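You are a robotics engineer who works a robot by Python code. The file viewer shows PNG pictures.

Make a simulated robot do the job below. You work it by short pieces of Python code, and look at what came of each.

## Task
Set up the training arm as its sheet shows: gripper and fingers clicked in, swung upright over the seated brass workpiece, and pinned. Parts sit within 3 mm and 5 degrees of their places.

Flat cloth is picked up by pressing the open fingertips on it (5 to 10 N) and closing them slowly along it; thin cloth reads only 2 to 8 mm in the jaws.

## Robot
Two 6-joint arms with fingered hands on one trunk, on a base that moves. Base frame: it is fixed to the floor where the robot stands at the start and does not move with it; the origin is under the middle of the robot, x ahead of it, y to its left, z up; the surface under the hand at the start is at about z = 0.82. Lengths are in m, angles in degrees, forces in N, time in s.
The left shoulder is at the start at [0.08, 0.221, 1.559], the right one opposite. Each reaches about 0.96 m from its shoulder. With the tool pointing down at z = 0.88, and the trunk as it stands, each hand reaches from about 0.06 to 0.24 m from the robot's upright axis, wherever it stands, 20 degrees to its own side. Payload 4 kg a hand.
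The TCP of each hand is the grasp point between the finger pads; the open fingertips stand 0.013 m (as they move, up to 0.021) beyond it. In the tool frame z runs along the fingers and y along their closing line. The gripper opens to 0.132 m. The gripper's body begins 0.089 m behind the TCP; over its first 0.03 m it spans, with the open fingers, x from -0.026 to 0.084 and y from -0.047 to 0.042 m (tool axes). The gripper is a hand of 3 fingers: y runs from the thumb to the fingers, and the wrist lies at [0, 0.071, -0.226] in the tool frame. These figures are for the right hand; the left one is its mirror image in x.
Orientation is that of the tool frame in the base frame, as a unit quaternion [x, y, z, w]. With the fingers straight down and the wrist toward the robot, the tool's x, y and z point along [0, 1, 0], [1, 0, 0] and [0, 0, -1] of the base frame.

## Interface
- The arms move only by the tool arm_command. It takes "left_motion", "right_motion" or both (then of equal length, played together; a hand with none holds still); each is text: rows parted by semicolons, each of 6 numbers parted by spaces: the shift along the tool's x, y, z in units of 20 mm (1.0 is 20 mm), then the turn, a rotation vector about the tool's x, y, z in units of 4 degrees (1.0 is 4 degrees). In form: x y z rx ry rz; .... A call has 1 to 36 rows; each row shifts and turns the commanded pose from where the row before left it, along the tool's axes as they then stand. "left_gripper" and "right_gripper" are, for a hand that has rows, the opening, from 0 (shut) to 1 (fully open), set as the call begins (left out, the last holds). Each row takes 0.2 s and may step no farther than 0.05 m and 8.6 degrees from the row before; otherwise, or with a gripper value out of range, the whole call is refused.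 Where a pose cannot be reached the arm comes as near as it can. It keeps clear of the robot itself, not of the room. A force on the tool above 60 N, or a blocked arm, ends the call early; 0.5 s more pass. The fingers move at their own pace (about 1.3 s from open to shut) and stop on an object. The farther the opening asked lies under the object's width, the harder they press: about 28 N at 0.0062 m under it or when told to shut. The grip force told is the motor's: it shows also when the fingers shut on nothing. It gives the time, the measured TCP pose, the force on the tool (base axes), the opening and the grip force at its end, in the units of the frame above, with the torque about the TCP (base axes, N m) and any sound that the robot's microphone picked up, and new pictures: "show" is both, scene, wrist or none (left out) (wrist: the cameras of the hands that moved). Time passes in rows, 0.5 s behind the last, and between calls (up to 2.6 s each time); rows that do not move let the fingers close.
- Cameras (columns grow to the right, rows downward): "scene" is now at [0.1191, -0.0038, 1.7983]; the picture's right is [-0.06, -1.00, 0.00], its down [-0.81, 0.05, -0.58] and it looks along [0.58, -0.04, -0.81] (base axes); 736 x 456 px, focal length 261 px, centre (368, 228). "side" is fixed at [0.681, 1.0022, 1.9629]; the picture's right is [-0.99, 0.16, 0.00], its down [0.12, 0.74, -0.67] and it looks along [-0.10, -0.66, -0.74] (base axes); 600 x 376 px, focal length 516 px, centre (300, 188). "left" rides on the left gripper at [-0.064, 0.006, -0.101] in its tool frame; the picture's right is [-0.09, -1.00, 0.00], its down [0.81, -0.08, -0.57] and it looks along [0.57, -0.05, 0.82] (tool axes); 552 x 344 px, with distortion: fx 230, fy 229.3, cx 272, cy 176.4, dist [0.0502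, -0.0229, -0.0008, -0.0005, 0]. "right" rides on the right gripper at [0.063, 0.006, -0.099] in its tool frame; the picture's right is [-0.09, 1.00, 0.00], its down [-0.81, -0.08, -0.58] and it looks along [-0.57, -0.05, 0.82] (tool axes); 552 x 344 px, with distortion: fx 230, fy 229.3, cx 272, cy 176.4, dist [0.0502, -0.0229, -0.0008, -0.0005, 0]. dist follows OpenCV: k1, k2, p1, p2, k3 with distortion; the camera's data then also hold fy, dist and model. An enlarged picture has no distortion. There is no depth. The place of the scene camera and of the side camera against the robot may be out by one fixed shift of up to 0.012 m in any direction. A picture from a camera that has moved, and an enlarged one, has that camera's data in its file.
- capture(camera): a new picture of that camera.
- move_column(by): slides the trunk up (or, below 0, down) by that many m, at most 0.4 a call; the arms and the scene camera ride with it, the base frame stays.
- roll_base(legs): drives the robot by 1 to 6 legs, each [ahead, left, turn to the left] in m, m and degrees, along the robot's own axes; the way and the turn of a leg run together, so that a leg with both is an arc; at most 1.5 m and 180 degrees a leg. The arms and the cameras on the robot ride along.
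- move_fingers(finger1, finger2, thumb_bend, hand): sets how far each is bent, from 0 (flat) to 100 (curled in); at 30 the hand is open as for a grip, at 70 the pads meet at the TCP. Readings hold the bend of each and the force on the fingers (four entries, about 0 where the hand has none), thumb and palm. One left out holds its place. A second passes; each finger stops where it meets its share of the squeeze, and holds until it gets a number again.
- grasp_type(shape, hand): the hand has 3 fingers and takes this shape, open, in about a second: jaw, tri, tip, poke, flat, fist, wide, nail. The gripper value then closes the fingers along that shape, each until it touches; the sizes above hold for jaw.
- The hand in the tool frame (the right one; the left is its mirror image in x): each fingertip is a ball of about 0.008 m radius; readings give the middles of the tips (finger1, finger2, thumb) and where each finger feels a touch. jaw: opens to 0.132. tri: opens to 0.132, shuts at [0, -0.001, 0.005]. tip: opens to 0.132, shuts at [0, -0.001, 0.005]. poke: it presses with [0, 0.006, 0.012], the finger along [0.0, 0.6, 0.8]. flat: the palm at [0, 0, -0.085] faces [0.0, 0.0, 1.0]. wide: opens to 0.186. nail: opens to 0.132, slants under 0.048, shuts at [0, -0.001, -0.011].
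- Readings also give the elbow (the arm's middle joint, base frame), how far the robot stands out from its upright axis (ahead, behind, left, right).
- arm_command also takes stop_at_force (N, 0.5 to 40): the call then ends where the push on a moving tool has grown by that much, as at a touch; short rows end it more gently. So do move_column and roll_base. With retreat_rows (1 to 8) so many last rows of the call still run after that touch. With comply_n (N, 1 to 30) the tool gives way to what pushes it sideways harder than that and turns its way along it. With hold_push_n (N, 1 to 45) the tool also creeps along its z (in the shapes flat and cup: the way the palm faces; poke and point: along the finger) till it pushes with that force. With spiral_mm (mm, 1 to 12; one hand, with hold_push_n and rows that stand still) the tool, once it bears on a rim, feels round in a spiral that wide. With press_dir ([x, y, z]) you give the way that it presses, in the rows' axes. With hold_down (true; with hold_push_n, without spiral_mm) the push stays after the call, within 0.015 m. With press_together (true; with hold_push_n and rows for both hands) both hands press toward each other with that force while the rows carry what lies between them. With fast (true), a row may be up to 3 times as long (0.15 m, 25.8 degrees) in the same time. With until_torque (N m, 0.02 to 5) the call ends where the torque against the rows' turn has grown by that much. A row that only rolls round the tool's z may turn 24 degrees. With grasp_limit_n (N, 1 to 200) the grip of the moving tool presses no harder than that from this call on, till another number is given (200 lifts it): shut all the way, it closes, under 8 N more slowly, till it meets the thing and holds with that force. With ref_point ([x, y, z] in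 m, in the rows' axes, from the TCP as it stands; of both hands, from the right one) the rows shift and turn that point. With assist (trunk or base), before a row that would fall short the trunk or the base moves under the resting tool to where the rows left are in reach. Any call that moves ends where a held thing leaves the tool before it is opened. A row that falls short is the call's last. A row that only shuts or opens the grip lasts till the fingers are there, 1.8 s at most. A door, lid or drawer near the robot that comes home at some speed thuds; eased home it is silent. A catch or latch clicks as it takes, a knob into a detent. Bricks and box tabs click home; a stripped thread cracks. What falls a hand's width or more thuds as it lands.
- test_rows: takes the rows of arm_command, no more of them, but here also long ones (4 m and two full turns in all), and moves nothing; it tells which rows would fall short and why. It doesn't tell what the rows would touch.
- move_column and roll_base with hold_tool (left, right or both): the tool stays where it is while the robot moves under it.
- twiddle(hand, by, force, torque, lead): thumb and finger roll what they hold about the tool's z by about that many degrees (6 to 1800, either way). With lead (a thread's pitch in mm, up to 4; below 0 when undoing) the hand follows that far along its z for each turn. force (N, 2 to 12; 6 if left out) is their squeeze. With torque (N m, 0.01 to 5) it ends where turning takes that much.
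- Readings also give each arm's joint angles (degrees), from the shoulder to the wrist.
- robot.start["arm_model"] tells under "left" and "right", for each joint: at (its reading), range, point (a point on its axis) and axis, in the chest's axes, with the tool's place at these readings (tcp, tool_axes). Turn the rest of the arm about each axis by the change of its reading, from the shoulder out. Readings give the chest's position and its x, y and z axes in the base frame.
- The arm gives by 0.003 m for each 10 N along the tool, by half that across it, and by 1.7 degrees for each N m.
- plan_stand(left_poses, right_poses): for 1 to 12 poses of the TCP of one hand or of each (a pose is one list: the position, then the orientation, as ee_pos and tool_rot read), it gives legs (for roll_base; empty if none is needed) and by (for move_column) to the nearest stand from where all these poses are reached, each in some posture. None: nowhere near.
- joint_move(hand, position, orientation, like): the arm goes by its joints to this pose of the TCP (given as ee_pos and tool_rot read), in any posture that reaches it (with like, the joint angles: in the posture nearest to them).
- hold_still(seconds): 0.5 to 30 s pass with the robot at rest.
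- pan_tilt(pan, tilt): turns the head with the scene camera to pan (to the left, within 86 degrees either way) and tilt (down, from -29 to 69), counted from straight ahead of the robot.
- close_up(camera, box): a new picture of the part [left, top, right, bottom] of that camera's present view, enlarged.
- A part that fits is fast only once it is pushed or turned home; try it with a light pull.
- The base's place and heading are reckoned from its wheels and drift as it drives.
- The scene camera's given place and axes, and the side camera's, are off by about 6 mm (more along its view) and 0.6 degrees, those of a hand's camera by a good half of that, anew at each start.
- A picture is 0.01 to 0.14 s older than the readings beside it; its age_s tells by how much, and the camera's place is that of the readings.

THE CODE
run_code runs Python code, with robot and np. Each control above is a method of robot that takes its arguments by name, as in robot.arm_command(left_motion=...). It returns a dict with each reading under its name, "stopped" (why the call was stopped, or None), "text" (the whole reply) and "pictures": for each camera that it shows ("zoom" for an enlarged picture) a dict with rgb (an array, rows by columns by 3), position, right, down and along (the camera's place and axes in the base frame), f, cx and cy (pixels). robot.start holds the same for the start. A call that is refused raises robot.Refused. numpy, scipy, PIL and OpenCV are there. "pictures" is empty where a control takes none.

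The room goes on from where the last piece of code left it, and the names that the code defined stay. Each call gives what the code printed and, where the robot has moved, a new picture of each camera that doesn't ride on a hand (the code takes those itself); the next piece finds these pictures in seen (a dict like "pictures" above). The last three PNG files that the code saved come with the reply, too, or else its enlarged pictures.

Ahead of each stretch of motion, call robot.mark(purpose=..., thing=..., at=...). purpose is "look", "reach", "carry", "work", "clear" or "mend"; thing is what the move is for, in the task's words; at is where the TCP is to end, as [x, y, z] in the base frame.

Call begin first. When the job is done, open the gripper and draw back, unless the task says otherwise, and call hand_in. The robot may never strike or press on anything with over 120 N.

Request:
begin()

```text
The code runs in /workdir/runs/start0.
time: 0.0
left_ee_pos: [0.4413, 0.5931, 0.9711]
left_tool_rot: [0.707, 0.707, 0.0, 0.0]
left_contact_force: [-1.3, 0.1, -0.8]
left_ft_torque: [0.03, -0.02, 0.04]
left_opening: 0.1321
left_finger_force: 0.0
left_shape: jaw
left_bend: [30.0, 30.0, 30.0]
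left_finger forces: [0.0, 0.0, 0.1, 0.0, 0.0, 0.0]
left_fingertips: [[-0.0117, 0.0745, 0.0056], [0.0118, 0.0735, 0.0055], [0.0005, -0.0754, 0.0036]]
left_joint angles: [40.9, 31.8, 0.0, 54.1, -27.7, -115.4, -46.3]
left_elbow: [0.2541, 0.3709, 1.2624]
right_ee_pos: [0.6226, -0.2753, 0.9713]
right_tool_rot: [0.707, 0.707, -0.001, -0.001]
right_contact_force: [0.2, 0.2, 0.7]
right_ft_torque: [-0.02, -0.02, -0.03]
right_opening: 0.132
right_finger_force: 0.1
right_shape: jaw
right_bend: [30.0, 30.0, 30.0]
right_finger forces: [0.0, 0.0, 0.0, 0.1, 0.0, 0.1]
right_fingertips: [[0.0121, 0.0736, 0.0049], [-0.012, 0.0745, 0.0049], [-0.0001, -0.0749, 0.0041]]
right_joint angles: [5.2, 44.3, 0.0, 31.9, -3.7, -115.9, -5.6]
right_elbow: [0.3675, -0.2476, 1.3187]
trunk travel left (down, up): [-0.812, 0.028]
robot x, y, heading: [-0.0038, -0.0, 0.1]
stands out: [0.751, 0.29, 0.65, 0.318]
chest position: [0.0046, 0.0004, 1.5589]
chest axes: [[1.0, 0.0, -0.0032], [0.0, 1.0, -0.0008], [0.0032, 0.0008, 1.0]]
head pan, tilt: [-3.7, 54.1]
at 0 s; pictures: scene, side
```

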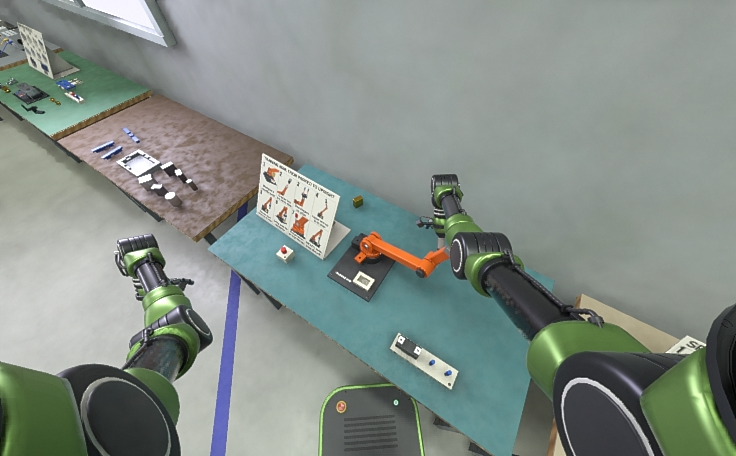

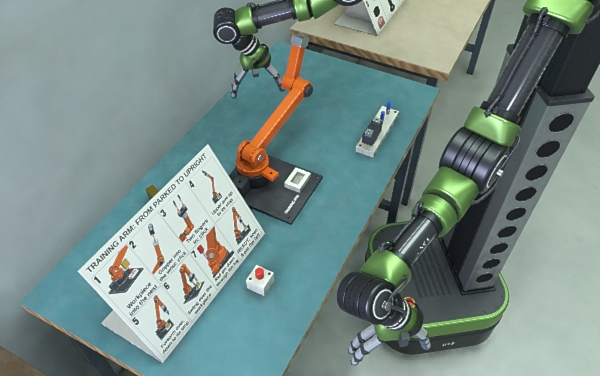

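```python
from PIL import Image
def save(p,name):
    Image.fromarray(p['rgb']).save(name)
def cu(cam,box,name):
    r=robot.close_up(camera=cam,box=box)
    p=r['pictures']['zoom']
    save(p,name)
    return p
z1=cu('side',[70,135,270,370],'a.png')
z2=cu('scene',[245,145,355,270],'b.png')
z3=cu('scene',[320,210,480,310],'c.png')
print(z1['rgb'].shape, {k:v for k,v in z1.items() if k!='rgb'})
print(robot.start.keys())
```

```text
(376, 600, 3) {'position': array([0.681 , 1.0022, 1.9629]), 'right': array([-0.9879,  0.1551,  0.    ]), 'down': array([ 0.1155,  0.7359, -0.6672]), 'along': array([-0.1034, -0.6591, -0.7449]), 'f': 826.4, 'cx': 480.0, 'cy': 84.8, 'age_s': 0.042}
dict_keys(['stopped', 'text', 'time', 'left_ee_pos', 'left_tool_rot', 'left_contact_force', 'left_ft_torque', 'left_opening', 'left_finger_force', 'left_shape', 'left_bend', 'left_finger forces', 'left_fingertips', 'left_joint angles', 'left_elbow', 'right_ee_pos', 'right_tool_rot', 'right_contact_force', 'right_ft_torque', 'right_opening', 'right_finger_force', 'right_shape', 'right_bend', 'right_finger forces', 'right_fingertips', 'right_joint angles', 'right_elbow', 'trunk travel left (down, up)', 'robot x, y, heading', 'stands out', 'chest position', 'chest axes', 'head pan, tilt', 'pictures', 'arm_model'])
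at 0 s; pictures: a.png, b.png, c.png
```

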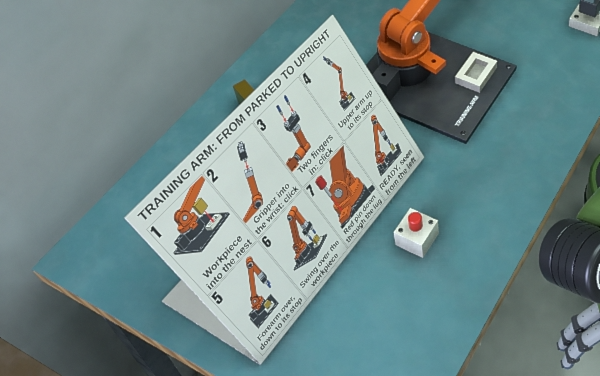

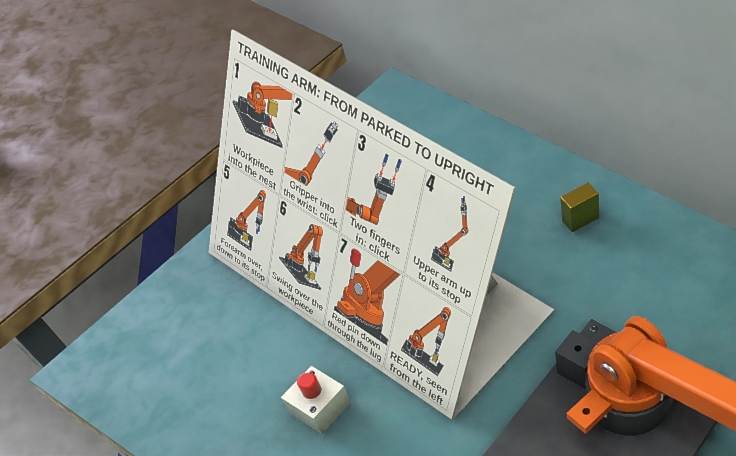

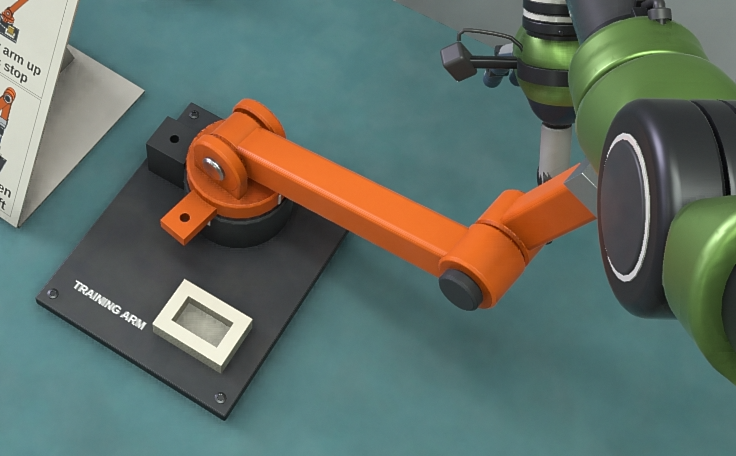

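```python
z1=cu('scene',[255,155,310,205],'a.png')
z2=cu('scene',[285,170,340,220],'b.png')
z3=cu('scene',[255,195,335,262],'c.png')
```

```text
at 0 s; pictures: a.png, b.png, c.png
```

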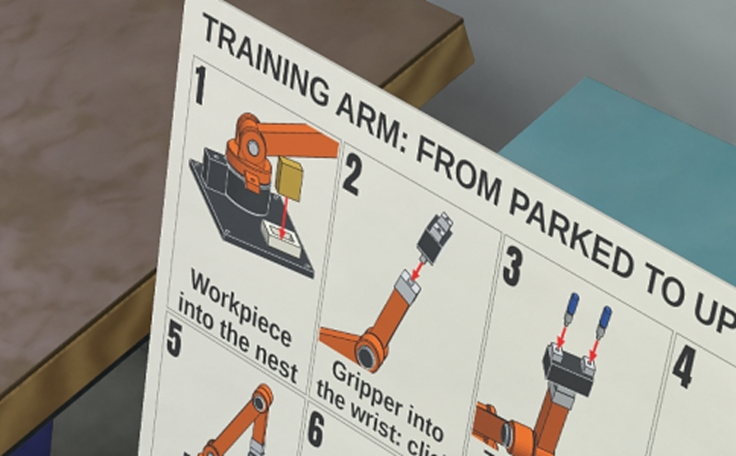

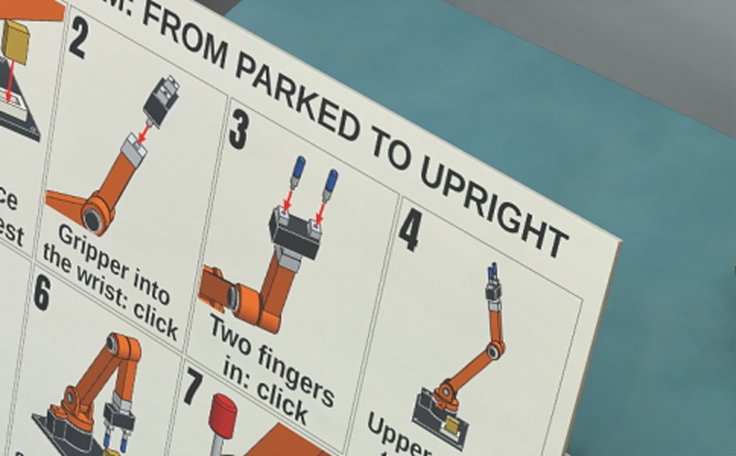

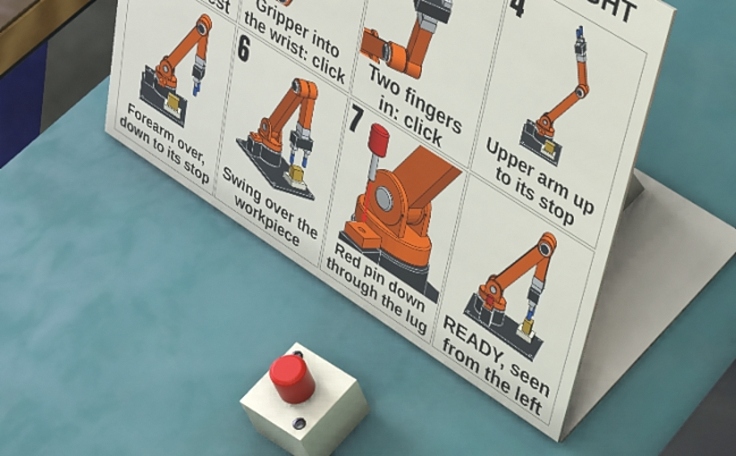

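```python
z1=cu('scene',[380,325,470,395],'a.png')
z2=cu('side',[340,90,420,170],'b.png')
z3=cu('side',[200,20,360,230],'c.png')
```

```text
at 0 s; pictures: a.png, b.png, c.png
```

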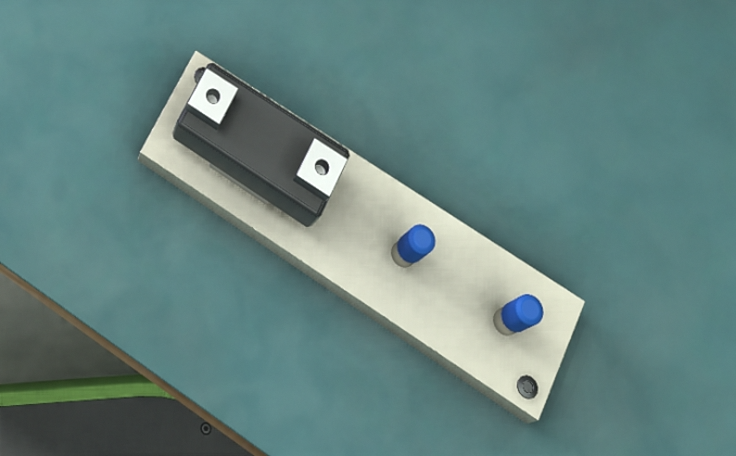

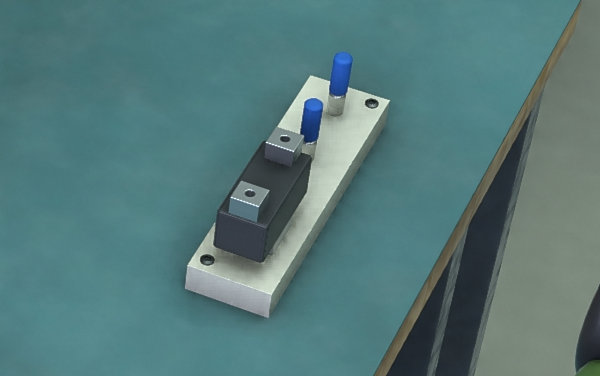

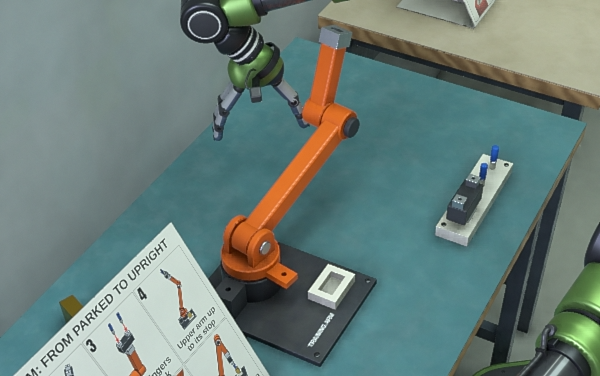

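```python
import cv2
from scipy.spatial.transform import Rotation as Rot
np.set_printoptions(precision=4,suppress=True,linewidth=150)
def ray(p,u,v):
    d=np.array(p['right'])*(u-p['cx'])/p['f']+np.array(p['down'])*(v-p['cy'])/p.get('fy',p['f'])+np.array(p['along'])
    return np.array(p['position']),d/np.linalg.norm(d)
def onz(p,u,v,z):
    o,d=ray(p,u,v); return o+d*(z-o[2])/d[2]
def tri(*obs):
    A=np.zeros((3,3));b=np.zeros(3);rs=[]
    for p,u,v in obs:
        o,d=ray(p,u,v);M=np.eye(3)-np.outer(d,d);A+=M;b+=M@o;rs.append((o,M))
    x=np.linalg.solve(A,b)
    return x,[round(float(np.linalg.norm(M@(x-o))),4) for o,M in rs]
def proj(p,X):
    q=np.array(X)-np.array(p['position'])
    z=q@np.array(p['along'])
    return np.array([p['cx']+p['f']*(q@np.array(p['right']))/z,p['cy']+p.get('fy',p['f'])*(q@np.array(p['down']))/z])
sA=cu('side',[220,135,330,225],'a.png')
sB=cu('side',[255,25,345,115],'b.png')
cA=cu('scene',[322,225,412,305],'c.png')
print(robot.start['arm_model'])
```

```text
{'left': {'at': [40.89, 31.78, 0.0, 54.13, -27.7, -115.36, -46.28], 'range': [[-107.0, 107.0], [-66.0, 124.0], [0.0, 0.0], [2.0, 147.0], [-164.0, 164.0], [-115.0, 115.0], [-172.0, 172.0]], 'point': [[0.0747, 0.2194, 0.1042], [0.075, 0.2195, 0.0006], [0.1201, 0.2584, -0.0949], [0.2497, 0.3702, -0.2975], [0.3303, 0.4399, -0.3429], [0.5057, 0.5917, -0.3588], [0.461, 0.5918, -0.4126]], 'axis': [[-0.0032, -0.0008, 1.0], [0.6546, -0.756, 0.0015], [0.0, 0.0, 0.0], [0.6546, -0.756, 0.0015], [-0.7543, -0.653, 0.0684], [0.5559, -0.6907, -0.4625], [0.6386, -0.0012, 0.7695]], 'slides': [False, False, False, False, False, False, False], 'tcp': [0.4362, 0.5921, -0.5848], 'tool_axes': [[0.0003, 1.0, 0.0013], [1.0, -0.0004, 0.0054], [0.0054, 0.0013, -1.0]]}, 'right': {'at': [5.2, 44.29, 0.0, 31.86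, -3.71, -115.88, -5.61], 'range': [[-107.0, 107.0], [-66.0, 124.0], [0.0, 0.0], [2.0, 147.0], [-164.0, 164.0], [-115.0, 115.0], [-172.0, 172.0]], 'point': [[0.0747, -0.2222, 0.1038], [0.075, -0.2221, 0.0002], [0.1535, -0.2292, -0.0801], [0.3636, -0.2481, -0.2408], [0.4606, -0.2569, -0.3036], [0.6856, -0.2773, -0.3585], [0.6409, -0.2773, -0.4124]], 'axis': [[0.0032, 0.0008, -1.0], [-0.0907, -0.9959, -0.0011], [0.0, 0.0, 0.0], [-0.0907, -0.9959, -0.0011], [0.9677, -0.0878, -0.2363], [-0.0753, -0.9953, 0.0617], [-0.6389, 0.0006, -0.7693]], 'slides': [False, False, False, False, False, False, False], 'tcp': [0.6161, -0.2771, -0.5845], 'tool_axes': [[0.0, 1.0, 0.0008], [1.0, 0.0, 0.0051], [0.0051, 0.0008, -1.0]]}}
at 0 s; pictures: a.png, b.png, c.png
```

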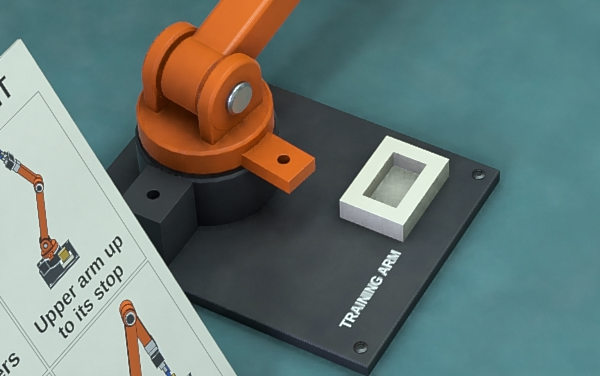

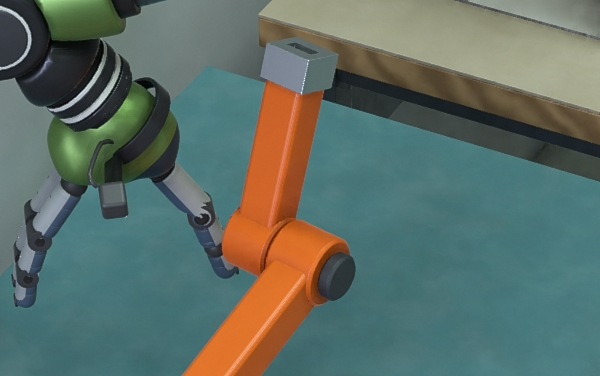

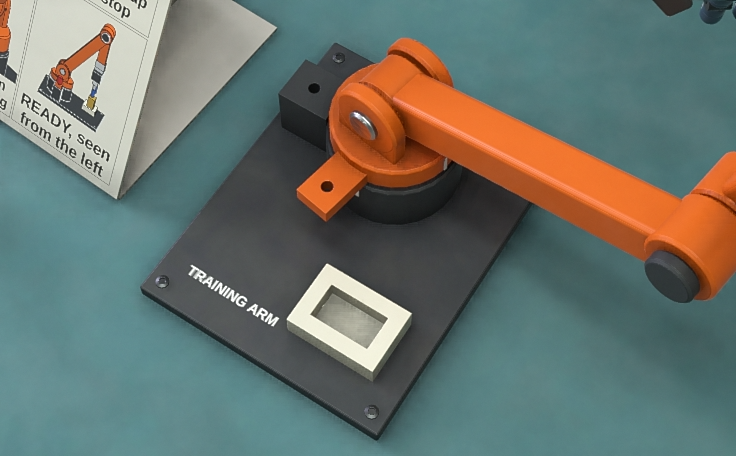

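```python
F={}
F['screwA']=tri((sA,360.5,347),(cA,162,282))
F['screwB']=tri((sA,478,174.5),(cA,371.5,412))
F['lughole']=tri((sA,283.5,159.5),(cA,327,186.5))
F['blockhole']=tri((sA,153,194.5),(cA,314,88))
F['nest1']=tri((sA,339,200),(cA,328,264))
F['nest2']=tri((sA,388,135.5),(cA,411.5,314))
F['nest3']=tri((sA,449.5,159.5),(cA,372.5,371))
F['nest4']=tri((sA,403,225),(cA,287,319))
F['shoulderbolt']=tri((sA,240,97),(cA,361.5,126))
F['elbowcap']=tri((sB,341,277),(cA,670,277))
for k,v in F.items(): print(k,v)
r=robot.capture(camera='right'); wr=r['pictures']['right']; save(wr,'a.png')
r=robot.capture(camera='left'); wl=r['pictures']['left']; save(wl,'b.png')
print({k:v for k,v in wr.items() if k!='rgb'})
cB=cu('scene',[335,180,385,222],'c.png')
```

```text
screwA (array([0.5771, 0.1163, 0.8484]), [0.0066, 0.0066])
screwB (array([ 0.4734, -0.023 ,  0.8509]), [0.0068, 0.0068])
lughole (array([ 0.6109, -0.0019,  0.9107]), [0.006, 0.006])
blockhole (array([0.7001, 0.0035, 0.8969]), [0.0057, 0.0057])
nest1 (array([0.5748, 0.0003, 0.8665]), [0.0063, 0.0063])
nest2 (array([ 0.5328, -0.0537,  0.869 ]), [0.0067, 0.0067])
nest3 (array([ 0.4941, -0.0248,  0.8683]), [0.0072, 0.0072])
nest4 (array([0.5354, 0.0299, 0.8668]), [0.0068, 0.0068])
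shoulderbolt (array([ 0.6348, -0.0273,  0.9484]), [0.0053, 0.0053])
elbowcap (array([ 0.4702, -0.1899,  1.0373]), [0.0062, 0.0062])
{'position': array([ 0.6291, -0.2135,  1.0699]), 'right': array([ 0.9957, -0.0924, -0.0019]), 'down': array([-0.0743, -0.8136,  0.5768]), 'along': array([-0.0549, -0.5741, -0.8169]), 'f': 230.0, 'cx': 272.0, 'cy': 176.4, 'fy': 229.3, 'dist': array([ 0.0502, -0.0229, -0.0008, -0.0005,  0.    ]), 'model': 'radial', 'age_s': 0.041}
at 0 s; pictures: a.png, b.png, c.png
```

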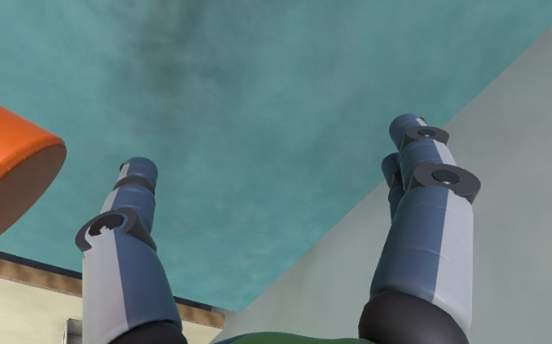

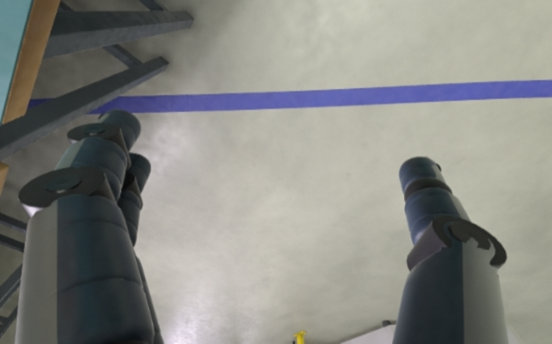

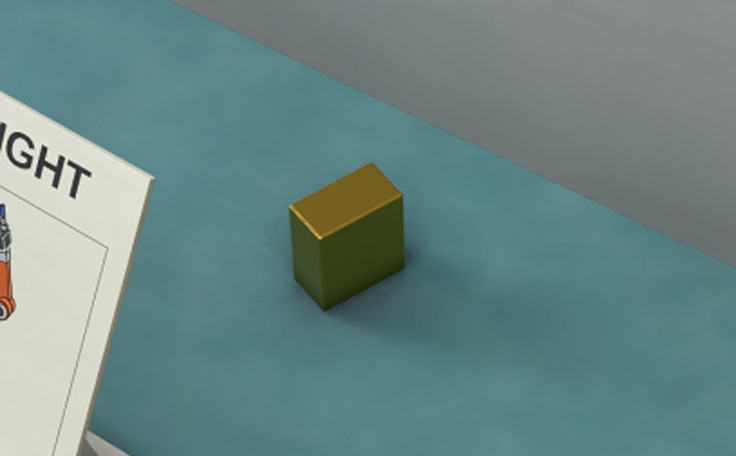

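```python
S=robot.start
def T_of(r,h):
    T=np.eye(4);T[:3,:3]=Rot.from_quat(r[h+'_tool_rot']).as_matrix();T[:3,3]=r[h+'_ee_pos'];return T
def tips(r,h):
    T=T_of(r,h);return np.array(r[h+'_fingertips'])@T[:3,:3].T+T[:3,3]
sR=cu('side',[215,45,295,105],'a.png')
sL=cu('side',[335,315,415,376],'b.png')
cR=cu('scene',[405,195,475,265],'c.png')
for p,h in((sR,'right'),(sL,'left'),(cR,'right')):
    print(h,[proj(p,x) for x in tips(S,h)], proj(p,wr['position'] if h=='right' else wl['position']))
sc0=S['pictures']['scene']; sd0=S['pictures']['side']
for n,(u,v) in dict(tFL=(209,249),tBL=(303,164),tFR=(508,456),tBR=(553,279)).items(): print(n,onz(sc0,u,v,0.82))
```

```text
right [array([147.7854, 352.5751]), array([142.681 , 322.0972]), array([447.3326, 305.6291])] [280.0823 225.7326]
left [array([138.266 , 250.5995]), array([157.2462, 319.5429]), array([594.2025, 215.1802])] [335.4286 -82.4788]
right [array([267.0519, 223.249 ]), array([306.4237, 219.9636]), array([340.8205, 440.5746])] [232.6856 217.4882]
tFL [0.7527 0.6488 0.82  ]
tBL [1.2849 0.2849 0.82  ]
tFR [ 0.0014 -0.395   0.82  ]
tBR [ 0.52   -0.7811  0.82  ]
at 0 s; pictures: a.png, b.png, c.png
```

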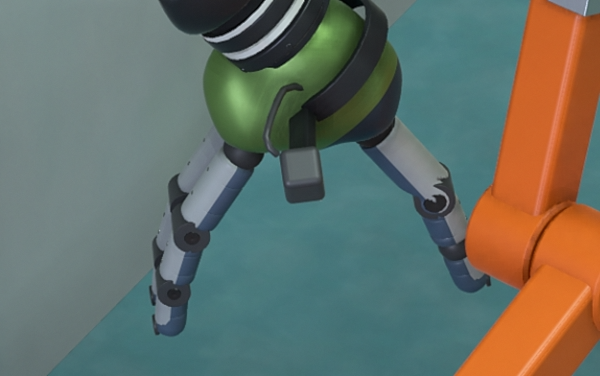

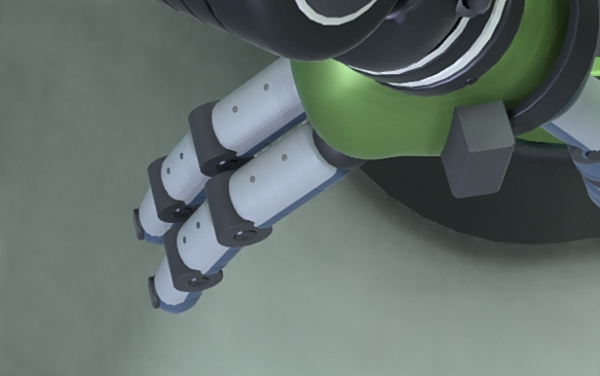

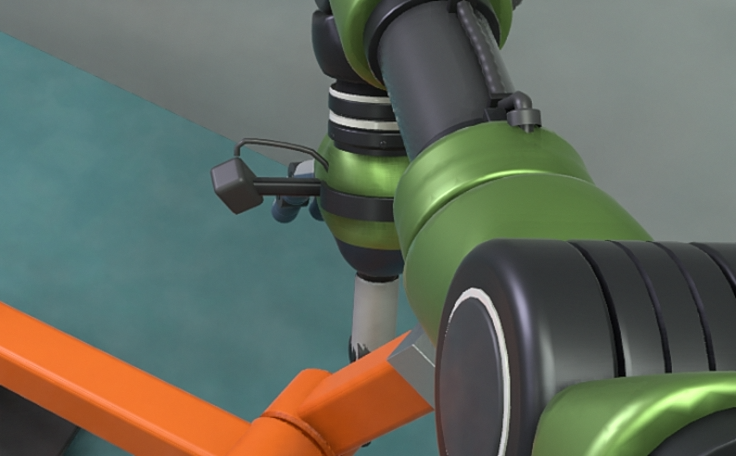

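```python
sT=cu('side',[345,95,410,160],'a.png')
cT=cu('scene',[385,323,465,399],'b.png')
sP=cu('side',[225,250,295,310],'c.png')
```

```text
at 0 s; pictures: a.png, b.png, c.png
```

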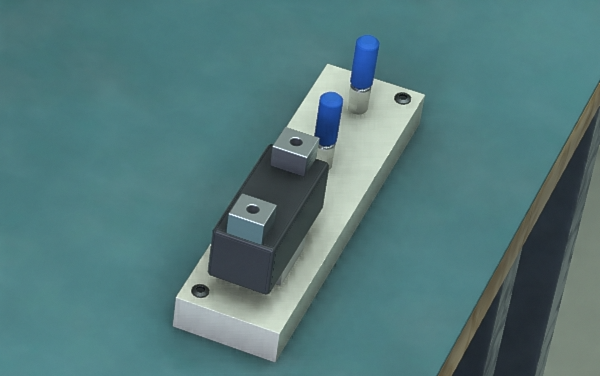

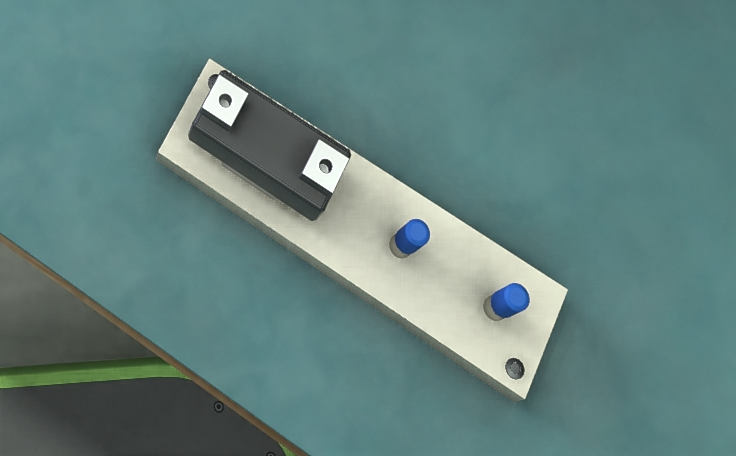

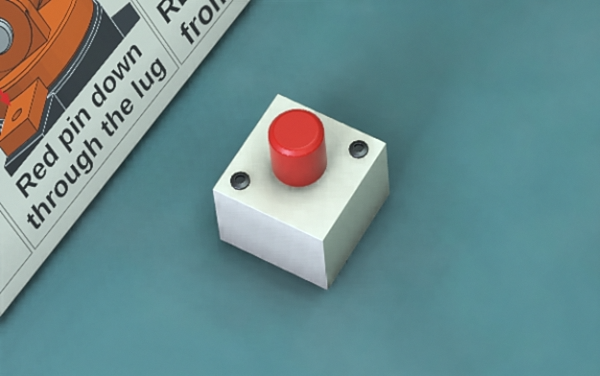

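```python
cP=cu('scene',[250,215,330,291],'a.png')
sW=cu('side',[120,160,190,222],'b.png')
sK=cu('side',[265,20,335,82],'c.png')
```

```text
at 0 s; pictures: a.png, b.png, c.png
```

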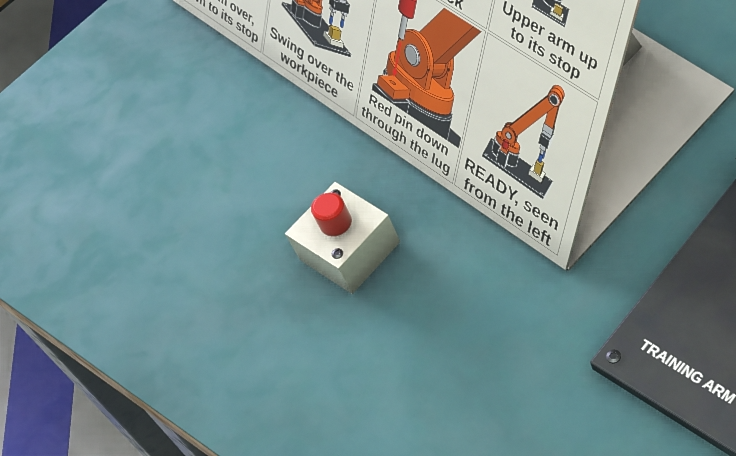

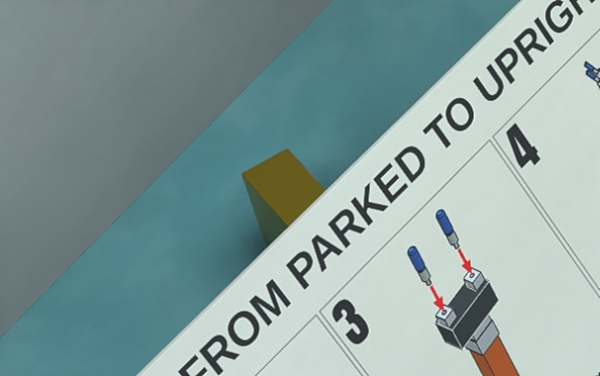

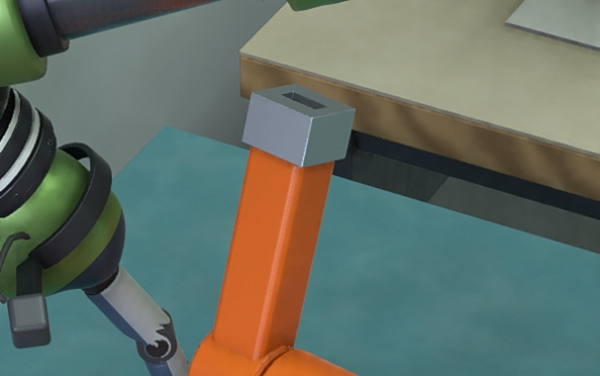

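```python
from scipy.optimize import least_squares
obs={
'screwA':[(sA,360.5,347),(cA,162,282)],'screwB':[(sA,478,174.5),(cA,371.5,412)],
'lughole':[(sA,283.5,159.5),(cA,327,186.5)],'blockhole':[(sA,153,194.5),(cA,314,88)],
'nest1':[(sA,339,200),(cA,328,264)],'nest2':[(sA,388,135.5),(cA,411.5,314)],'nest3':[(sA,449.5,159.5),(cA,372.5,371)],'nest4':[(sA,403,225),(cA,287,319)],
'sbolt':[(sA,240,97),(cA,361.5,126)],'ecap':[(sB,341,277),(cA,670,277)],
'tr1':[(sT,175,297),(cT,210,58)],'tr2':[(sT,280,333),(cT,157,152)],'tr3':[(sT,425,94),(cT,526,398)],'tr4':[(sT,328,64),(cT,568,289)],
'trs':[(sT,403,98),(cT,515,368)],'gh1':[(sT,253,209),(cT,225,100.5)],'gh2':[(sT,296,142),(cT,325.5,166)],
'f1':[(sT,330.5,98),(cT,417,232)],'f2':[(sT,367,42),(cT,516,296)],
'pin':[(sP,296,132),(cP,327,206)],'pscrew':[(sP,359,149),(cP,337,253.5)],'pb1':[(sP,386,143),(cP,337,269)],'pb2':[(sP,324,239),(cP,285,234)],'pb3':[(sP,279,95),(cP,388,215)],'pb4':[(sP,213,190),(cP,335,182)],
'pbb':[(sP,389,193),(cP,351,293)],
'w1':[(sW,243,174),(cB,372,163)],'w2':[(sW,288,149),(cB,403,194)]}
tR=tips(S,'right');tL=tips(S,'left')
known=[(sR,171,322,tR[0]),(sR,471,278,tR[2]),(sL,157,228,tL[0]),(sL,177,294,tL[1]),(cR,285,210,tR[0])]
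def isside(p): return abs(p['position'][1]-1.0022)<1e-3
def corr(p,x):
    R0=np.array([p['right'],p['down'],p['along']]).T
    R=R0@Rot.from_rotvec(x[3:6]).as_matrix()
    q=dict(p);q['position']=np.array(p['position'])+R0@x[:3];q['right'],q['down'],q['along']=R.T;return q
names=list(obs)
def cc(p,x): return corr(p,x[6:12] if isside(p) else x[:6])
def res(x):
    r=list(x[0:3]/0.008)+list(x[3:6]/np.radians(.5))+list(x[6:9]/0.008)+list(x[9:12]/np.radians(.5))
    P=dict(zip(names,x[12:].reshape(-1,3)))
    for n in names:
        for p,u,v in obs[n]: r+=list((proj(cc(p,x),P[n])-[u,v])/1.0)
    for p,u,v,X in known: r+=list((proj(cc(p,x),X)-[u,v])/3)
    for g in (['screwA','screwB'],['nest1','nest2','nest3','nest4'],['tr1','tr2','tr3','tr4'],['gh1','gh2'],['f1','f2'],['w1','w2'],['pb1','pb2','pb3','pb4']):
        for a in g[1:]: r.append((P[a][2]-P[g[0]][2])/0.0005)
    r.append((P['pbb'][2]-0.82)/0.005)
    return np.array(r)
x0=np.r_[np.zeros(12),np.concatenate([tri(*obs[n])[0] for n in names])]
sol=least_squares(res,x0,loss='soft_l1');xs=sol.x
print(xs[:3],np.degrees(xs[3:6]),xs[6:9],np.degrees(xs[9:12]),sol.cost)
P=dict(zip(names,xs[12:].reshape(-1,3)))
for n in names: print(n,P[n],[np.round(proj(cc(p,xs),P[n])-[u,v],1) for p,u,v in obs[n]])
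print([np.round(proj(cc(p,xs),X)-[u,v],1) for p,u,v,X in known])
```

```text
[-0.0035  0.0045  0.001 ] [-0.1894 -0.3421 -0.0715] [-0.      0.0024  0.0044] [-0.3765 -0.3931 -0.1858] 8.393681559164843
screwA [0.5819 0.1241 0.8346] [array([0.3, 0.3]), array([ 0.3, -0.3])]
screwB [ 0.4786 -0.0173  0.8346] [array([0.4, 0. ]), array([ 0.1, -0.4])]
lughole [0.617  0.0048 0.8957] [array([0.2, 0.1]), array([ 0.1, -0.2])]
blockhole [0.7067 0.011  0.8822] [array([0.2, 0.1]), array([ 0.1, -0.2])]
nest1 [0.5805 0.0071 0.8517] [array([ 0.5, -0.2]), array([-0.1, -0.6])]
nest2 [ 0.5389 -0.0483  0.8518] [array([-0.3,  0.2]), array([0.1, 0.3])]
nest3 [ 0.4996 -0.0192  0.8517] [array([-0.5, -0.1]), array([-0.1,  0.5])]
nest4 [0.5406 0.0366 0.8517] [array([-0., -0.]), array([-0.,  0.])]
sbolt [ 0.6414 -0.0207  0.9335] [array([0.6, 0.4]), array([ 0.3, -0.7])]
ecap [ 0.4773 -0.188   1.0188] [array([-1. , -0.6]), array([-0.3,  0.9])]
tr1 [ 0.3414 -0.1173  0.8445] [array([ 0.3, -0.4]), array([-0.2, -0.3])]
tr2 [ 0.2929 -0.0814  0.8446] [array([-0.1,  0.4]), array([0.3, 0.1])]
tr3 [ 0.1643 -0.2587  0.8445] [array([-0.8, -0.1]), array([-0.2,  0.6])]
tr4 [ 0.2121 -0.2933  0.8445] [array([-0.5, -0.3]), array([-0.3,  0.4])]
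trs [ 0.1778 -0.256   0.8456] [array([-0.4, -0.2]), array([-0.2,  0.3])]
gh1 [ 0.3051 -0.1153  0.9041] [array([0.2, 0.2]), array([ 0.1, -0.2])]
gh2 [ 0.27   -0.1635  0.9041] [array([0.3, 0.1]), array([ 0.1, -0.2])]
f1 [ 0.238  -0.2075  0.8933] [array([0.8, 0.5]), array([ 0.4, -0.7])]
f2 [ 0.206  -0.2514  0.8933] [array([0.4, 0.1]), array([ 0.1, -0.3])]
pin [0.6809 0.3135 0.8843] [array([-0., -0.]), array([-0.,  0.])]
pscrew [0.6571 0.31   0.8608] [array([-0.1, -0.1]), array([-0.1,  0.2])]
pb1 [0.6461 0.3084 0.8598] [array([0.3, 0.4]), array([ 0.7, -0.4])]
pb2 [0.6749 0.3477 0.8599] [array([-0.2,  0.1]), array([0.1, 0.5])]
pb3 [0.686  0.2793 0.8596] [array([-0.2, -0.4]), array([-0.6,  0.4])]
pb4 [0.7156 0.3192 0.8596] [array([-0.1, -0.2]), array([-0.4,  0. ])]
pbb [0.6466 0.3088 0.8233] [array([-0.1, -0. ]), array([-0.1,  0.3])]
w1 [ 0.9704 -0.0117  0.8717] [array([0.3, 0. ]), array([ 0. , -0.4])]
w2 [ 0.9507 -0.0244  0.8718] [array([-0.4, -0.1]), array([-0. ,  0.5])]
[array([-0.5,  1.2]), array([ 0.1, -1.2]), array([ 0.7, -1.9]), array([-0.5,  1.1]), array([-1.1,  0.7])]
at 0 s; pictures: none, as the robot has not moved
```

```python
C=lambda p: cc(p,xs)
a=np.radians(-126.4);U=np.array([np.cos(a),np.sin(a),0]);V=np.array([-U[1],U[0],0]);Z=np.array([0,0,1.])
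def uv(X): X=np.array(X);return np.array([X@U,X@V,X[2]])
def xy(q): return q[0]*U+q[1]*V+q[2]*Z
print('U,V',U,V)
for n in names: print(n,uv(P[n]))
W=[onz(C(cB),u,v,0.8717) for u,v in ((289,207),(372,163),(403,194),(321,238))]
print('work',W,np.mean(W,0),[np.linalg.norm(W[i]-W[(i+1)%4]) for i in range(4)],[np.degrees(np.arctan2(*(W[(i+1)%4]-W[i])[1::-1])) for i in range(4)])
o,d=ray(C(cB),325,311);t=np.linalg.lstsq(d[:2,None],(W[3]-o)[:2],rcond=None)[0][0];print('bottom',o+t*d)
N=[onz(C(cA),u,v,0.8517) for u,v in ((331,285),(388,318.5),(367.5,348.5),(310.5,314.5))]
print('pocket',[uv(n) for n in N],np.mean(N,0))
print('gripper sock',[uv(onz(C(cT),u,v,0.9041)) for u,v in ((219,75),(248,93),(231,126),(203,107),(319,139),(349,158),(333,192),(302,173))])
print('table',[uv(onz(C(sc0),u,v,0.823)) for u,v in ((209,249),(303,164),(508,456),(553,279))])
print('sheet',[uv(tri((C(sd0),*a_),(C(sc0),*b_))[0]) for a_,b_ in (((78,271),(263,153)),((207,144),(340,196)),((165,361),(256,214)),((263,232),(323,259)))])
# wrist block corners, side view only + one corner in scene
for a_,b_ in (((253,91),(422,333)),((313,117),(412,352))):
    print(tri((C(sK),*a_),(C(cR),*b_)))
print(tri((C(sK),303,166),(C(cR),387,359)),tri((C(sK),243,141),(C(cR),409,331)))
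```

```text
U,V [-0.5934 -0.8049  0.    ] [ 0.8049 -0.5934  0.    ]
screwA [-0.4452  0.3947  0.8346]
screwB [-0.2701  0.3955  0.8346]
lughole [-0.37    0.4938  0.8957]
blockhole [-0.4282  0.5623  0.8822]
nest1 [-0.3502  0.463   0.8517]
nest2 [-0.2809  0.4624  0.8518]
nest3 [-0.2811  0.4135  0.8517]
nest4 [-0.3503  0.4134  0.8517]
sbolt [-0.3639  0.5286  0.9335]
ecap [-0.1319  0.4958  1.0188]
tr1 [-0.1082  0.3444  0.8445]
tr2 [-0.1083  0.2841  0.8446]
tr3 [0.1108 0.2857 0.8445]
tr4 [0.1102 0.3447 0.8445]
trs [0.1005 0.295  0.8456]
gh1 [-0.0882  0.314   0.9041]
gh2 [-0.0286  0.3143  0.9041]
f1 [0.0258 0.3147 0.8933]
f2 [0.0801 0.315  0.8933]
pin [-0.6564  0.362   0.8843]
pscrew [-0.6394  0.3449  0.8608]
pb1 [-0.6316  0.337   0.8598]
pb2 [-0.6804  0.3369  0.8599]
pb3 [-0.6319  0.3864  0.8596]
pb4 [-0.6815  0.3866  0.8596]
pbb [-0.6322  0.3372  0.8233]
w1 [-0.5664  0.788   0.8717]
w2 [-0.5445  0.7797  0.8718]
work [array([0.9467, 0.0253, 0.8717]), array([ 0.9702, -0.0118,  0.8717]), array([ 0.9511, -0.0245,  0.8717]), array([0.928 , 0.012 , 0.8717])] [0.949  0.0003 0.8717] [np.float64(0.04395533663898194), np.float64(0.022938502856853824), np.float64(0.043240820632253554), np.float64(0.022947487134282987)] [np.float64(-57.59167743733167), np.float64(-146.34168914834032), np.float64(122.38481573549973), np.float64(35.443169273420004)]
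bottom [0.928  0.0123 0.8227]
pocket [array([-0.3392,  0.4507,  0.8517]), array([-0.2928,  0.4512,  0.8517]), array([-0.2927,  0.4255,  0.8517]), array([-0.3387,  0.425 ,  0.8517])] [ 0.54   -0.0058  0.8517]
gripper sock [array([-0.0972,  0.3236,  0.9041]), array([-0.0797,  0.324 ,  0.9041]), array([-0.0795,  0.3045,  0.9041]), array([-0.0965,  0.3047,  0.9041]), array([-0.0374,  0.3241,  0.9041]), array([-0.02  ,  0.3244,  0.9041]), array([-0.0198,  0.3052,  0.9041]), array([-0.0374,  0.3045,  0.9041])]
table [array([-0.9673,  0.2068,  0.823 ]), array([-0.9899,  0.8449,  0.823 ]), array([0.3105, 0.2269, 0.823 ]), array([0.3094, 0.8657, 0.823 ])]
sheet [array([-0.9275,  0.6024,  1.0865]), array([-0.5101,  0.5824,  1.0874]), array([-0.9318,  0.4486,  0.834 ]), array([-0.5181,  0.4356,  0.8306])]
(array([ 0.5078, -0.2599,  1.1528]), [0.0114, 0.0114])
(array([ 0.4888, -0.2468,  1.153 ]), [0.0021, 0.0021])
(array([ 0.4957, -0.2412,  1.1328]), [0.0003, 0.0003]) (array([ 0.5166, -0.2592,  1.1316]), [0.0065, 0.0065])
at 0 s; pictures: none, as the robot has not moved
```

```python
sBase=cu('side',[300,100,600,376],'a.png')
cBase=cu('scene',[180,220,560,456],'b.png')
sUp=cu('side',[200,0,600,250],'c.png')
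```

```text
at 0 s; pictures: a.png, b.png, c.png
```

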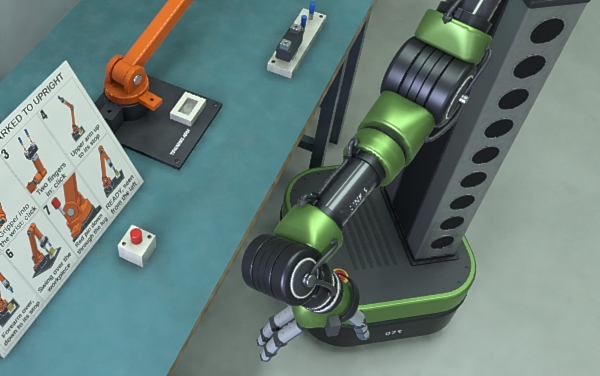

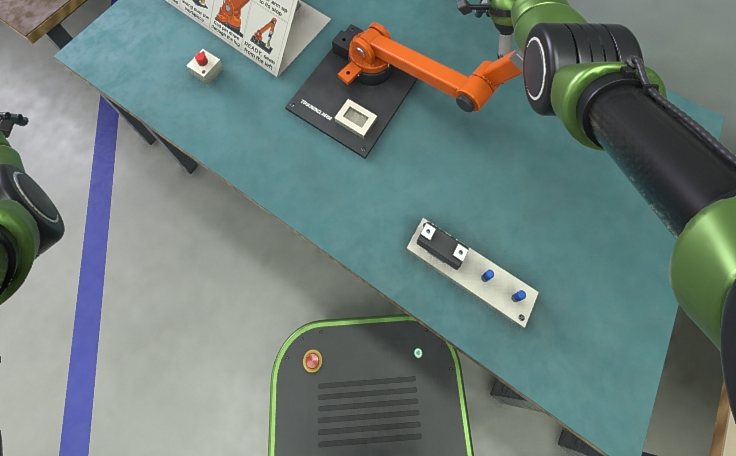

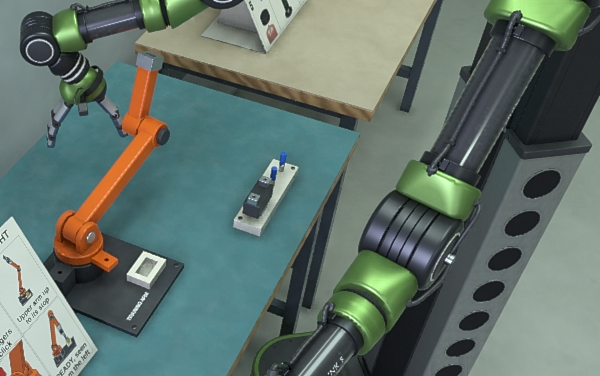

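```python
for z in (0.2,0.25,0.3):
    print(z,'front',onz(C(cBase),370,319,z),'left',onz(C(cBase),270,420,z),'right',onz(C(cBase),469,420,z),'side: left edge',onz(C(sBase),400,307,z),'col',onz(C(sBase),412,262,z),onz(C(sBase),458,258,z),'rear',onz(C(sBase),476,270,z))
print('legs L',[uv(onz(C(cBase),*q,0)) for q in ((152,143),(193,172))],'R',[uv(onz(C(cBase),*q,0)) for q in ((492,392),(560,445))],uv(onz(C(sUp),286,335,0)),uv(onz(C(sUp),308,308,0)))
AM=S['arm_model']
IDX=[0,1,3,4,5,6]
def fk(h,q):
    m=AM[h];R=np.eye(3);t=np.zeros(3);pts=[];axs=[]
    for i in range(7):
        p=np.array(m['point'][i]);ax=np.array(m['axis'][i])
        pts.append(R@p+t);axs.append(R@ax)
        if i==2: continue
        Ri=Rot.from_rotvec(ax/np.linalg.norm(ax)*np.radians(q[i]-m['at'][i])).as_matrix()
        t=R@(p-Ri@p)+t;R=R@Ri
    T=np.eye(4);T[:3,:3]=R@np.array(m['tool_axes']).T;T[:3,3]=R@np.array(m['tcp'])+t
    return T,np.array(pts),np.array(axs)
Tc=np.eye(4);Tc[:3,:3]=np.array(S['chest axes']).T;Tc[:3,3]=S['chest position']
for h in ('left','right'):
    print(Tc@fk(h,S[h+'_joint angles'])[0],S[h+'_ee_pos'])
```

```text
0.2 front [ 0.2413 -0.0187  0.2   ] left [0.042  0.2422 0.2   ] right [ 0.0128 -0.2484  0.2   ] side: left edge [-0.0008  0.2146  0.2   ] col [-0.0813  0.0878  0.2   ] [-0.2148  0.095   0.2   ] rear [-0.2494  0.1389  0.2   ]
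0.25 front [ 0.2374 -0.0181  0.25  ] left [0.0443 0.2346 0.25  ] right [ 0.016  -0.2406  0.25  ] side: left edge [0.0186 0.2369 0.25  ] col [-0.0596  0.1137  0.25  ] [-0.1893  0.1208  0.25  ] rear [-0.223   0.1634  0.25  ]
0.3 front [ 0.2334 -0.0175  0.3   ] left [0.0466 0.227  0.3   ] right [ 0.0193 -0.2328  0.3   ] side: left edge [0.038  0.2593 0.3   ] col [-0.038   0.1397  0.3   ] [-0.1638  0.1465  0.3   ] rear [-0.1965  0.188   0.3   ]
legs L [array([-1.1159,  0.2521,  0.    ]), array([-0.9113,  0.2557,  0.    ])] R [array([0.2525, 0.2578, 0.    ]), array([0.4558, 0.2522, 0.    ])] [0.3196 0.2807 0.    ] [0.4574 0.2576 0.    ]
[[ 0.0001  1.      0.0016  0.4388]
 [ 1.     -0.0002 -0.0002  0.592 ]
 [-0.0002  0.0016 -1.      0.9723]
 [ 0.      0.      0.      1.    ]] [0.4413, 0.5931, 0.9711]
[[ 0.0002  1.      0.0024  0.6191]
 [ 1.     -0.0002  0.     -0.2772]
 [ 0.      0.0024 -1.      0.9729]
 [ 0.      0.      0.      1.    ]] [0.6226, -0.2753, 0.9713]
at 0 s; pictures: none, as the robot has not moved
```

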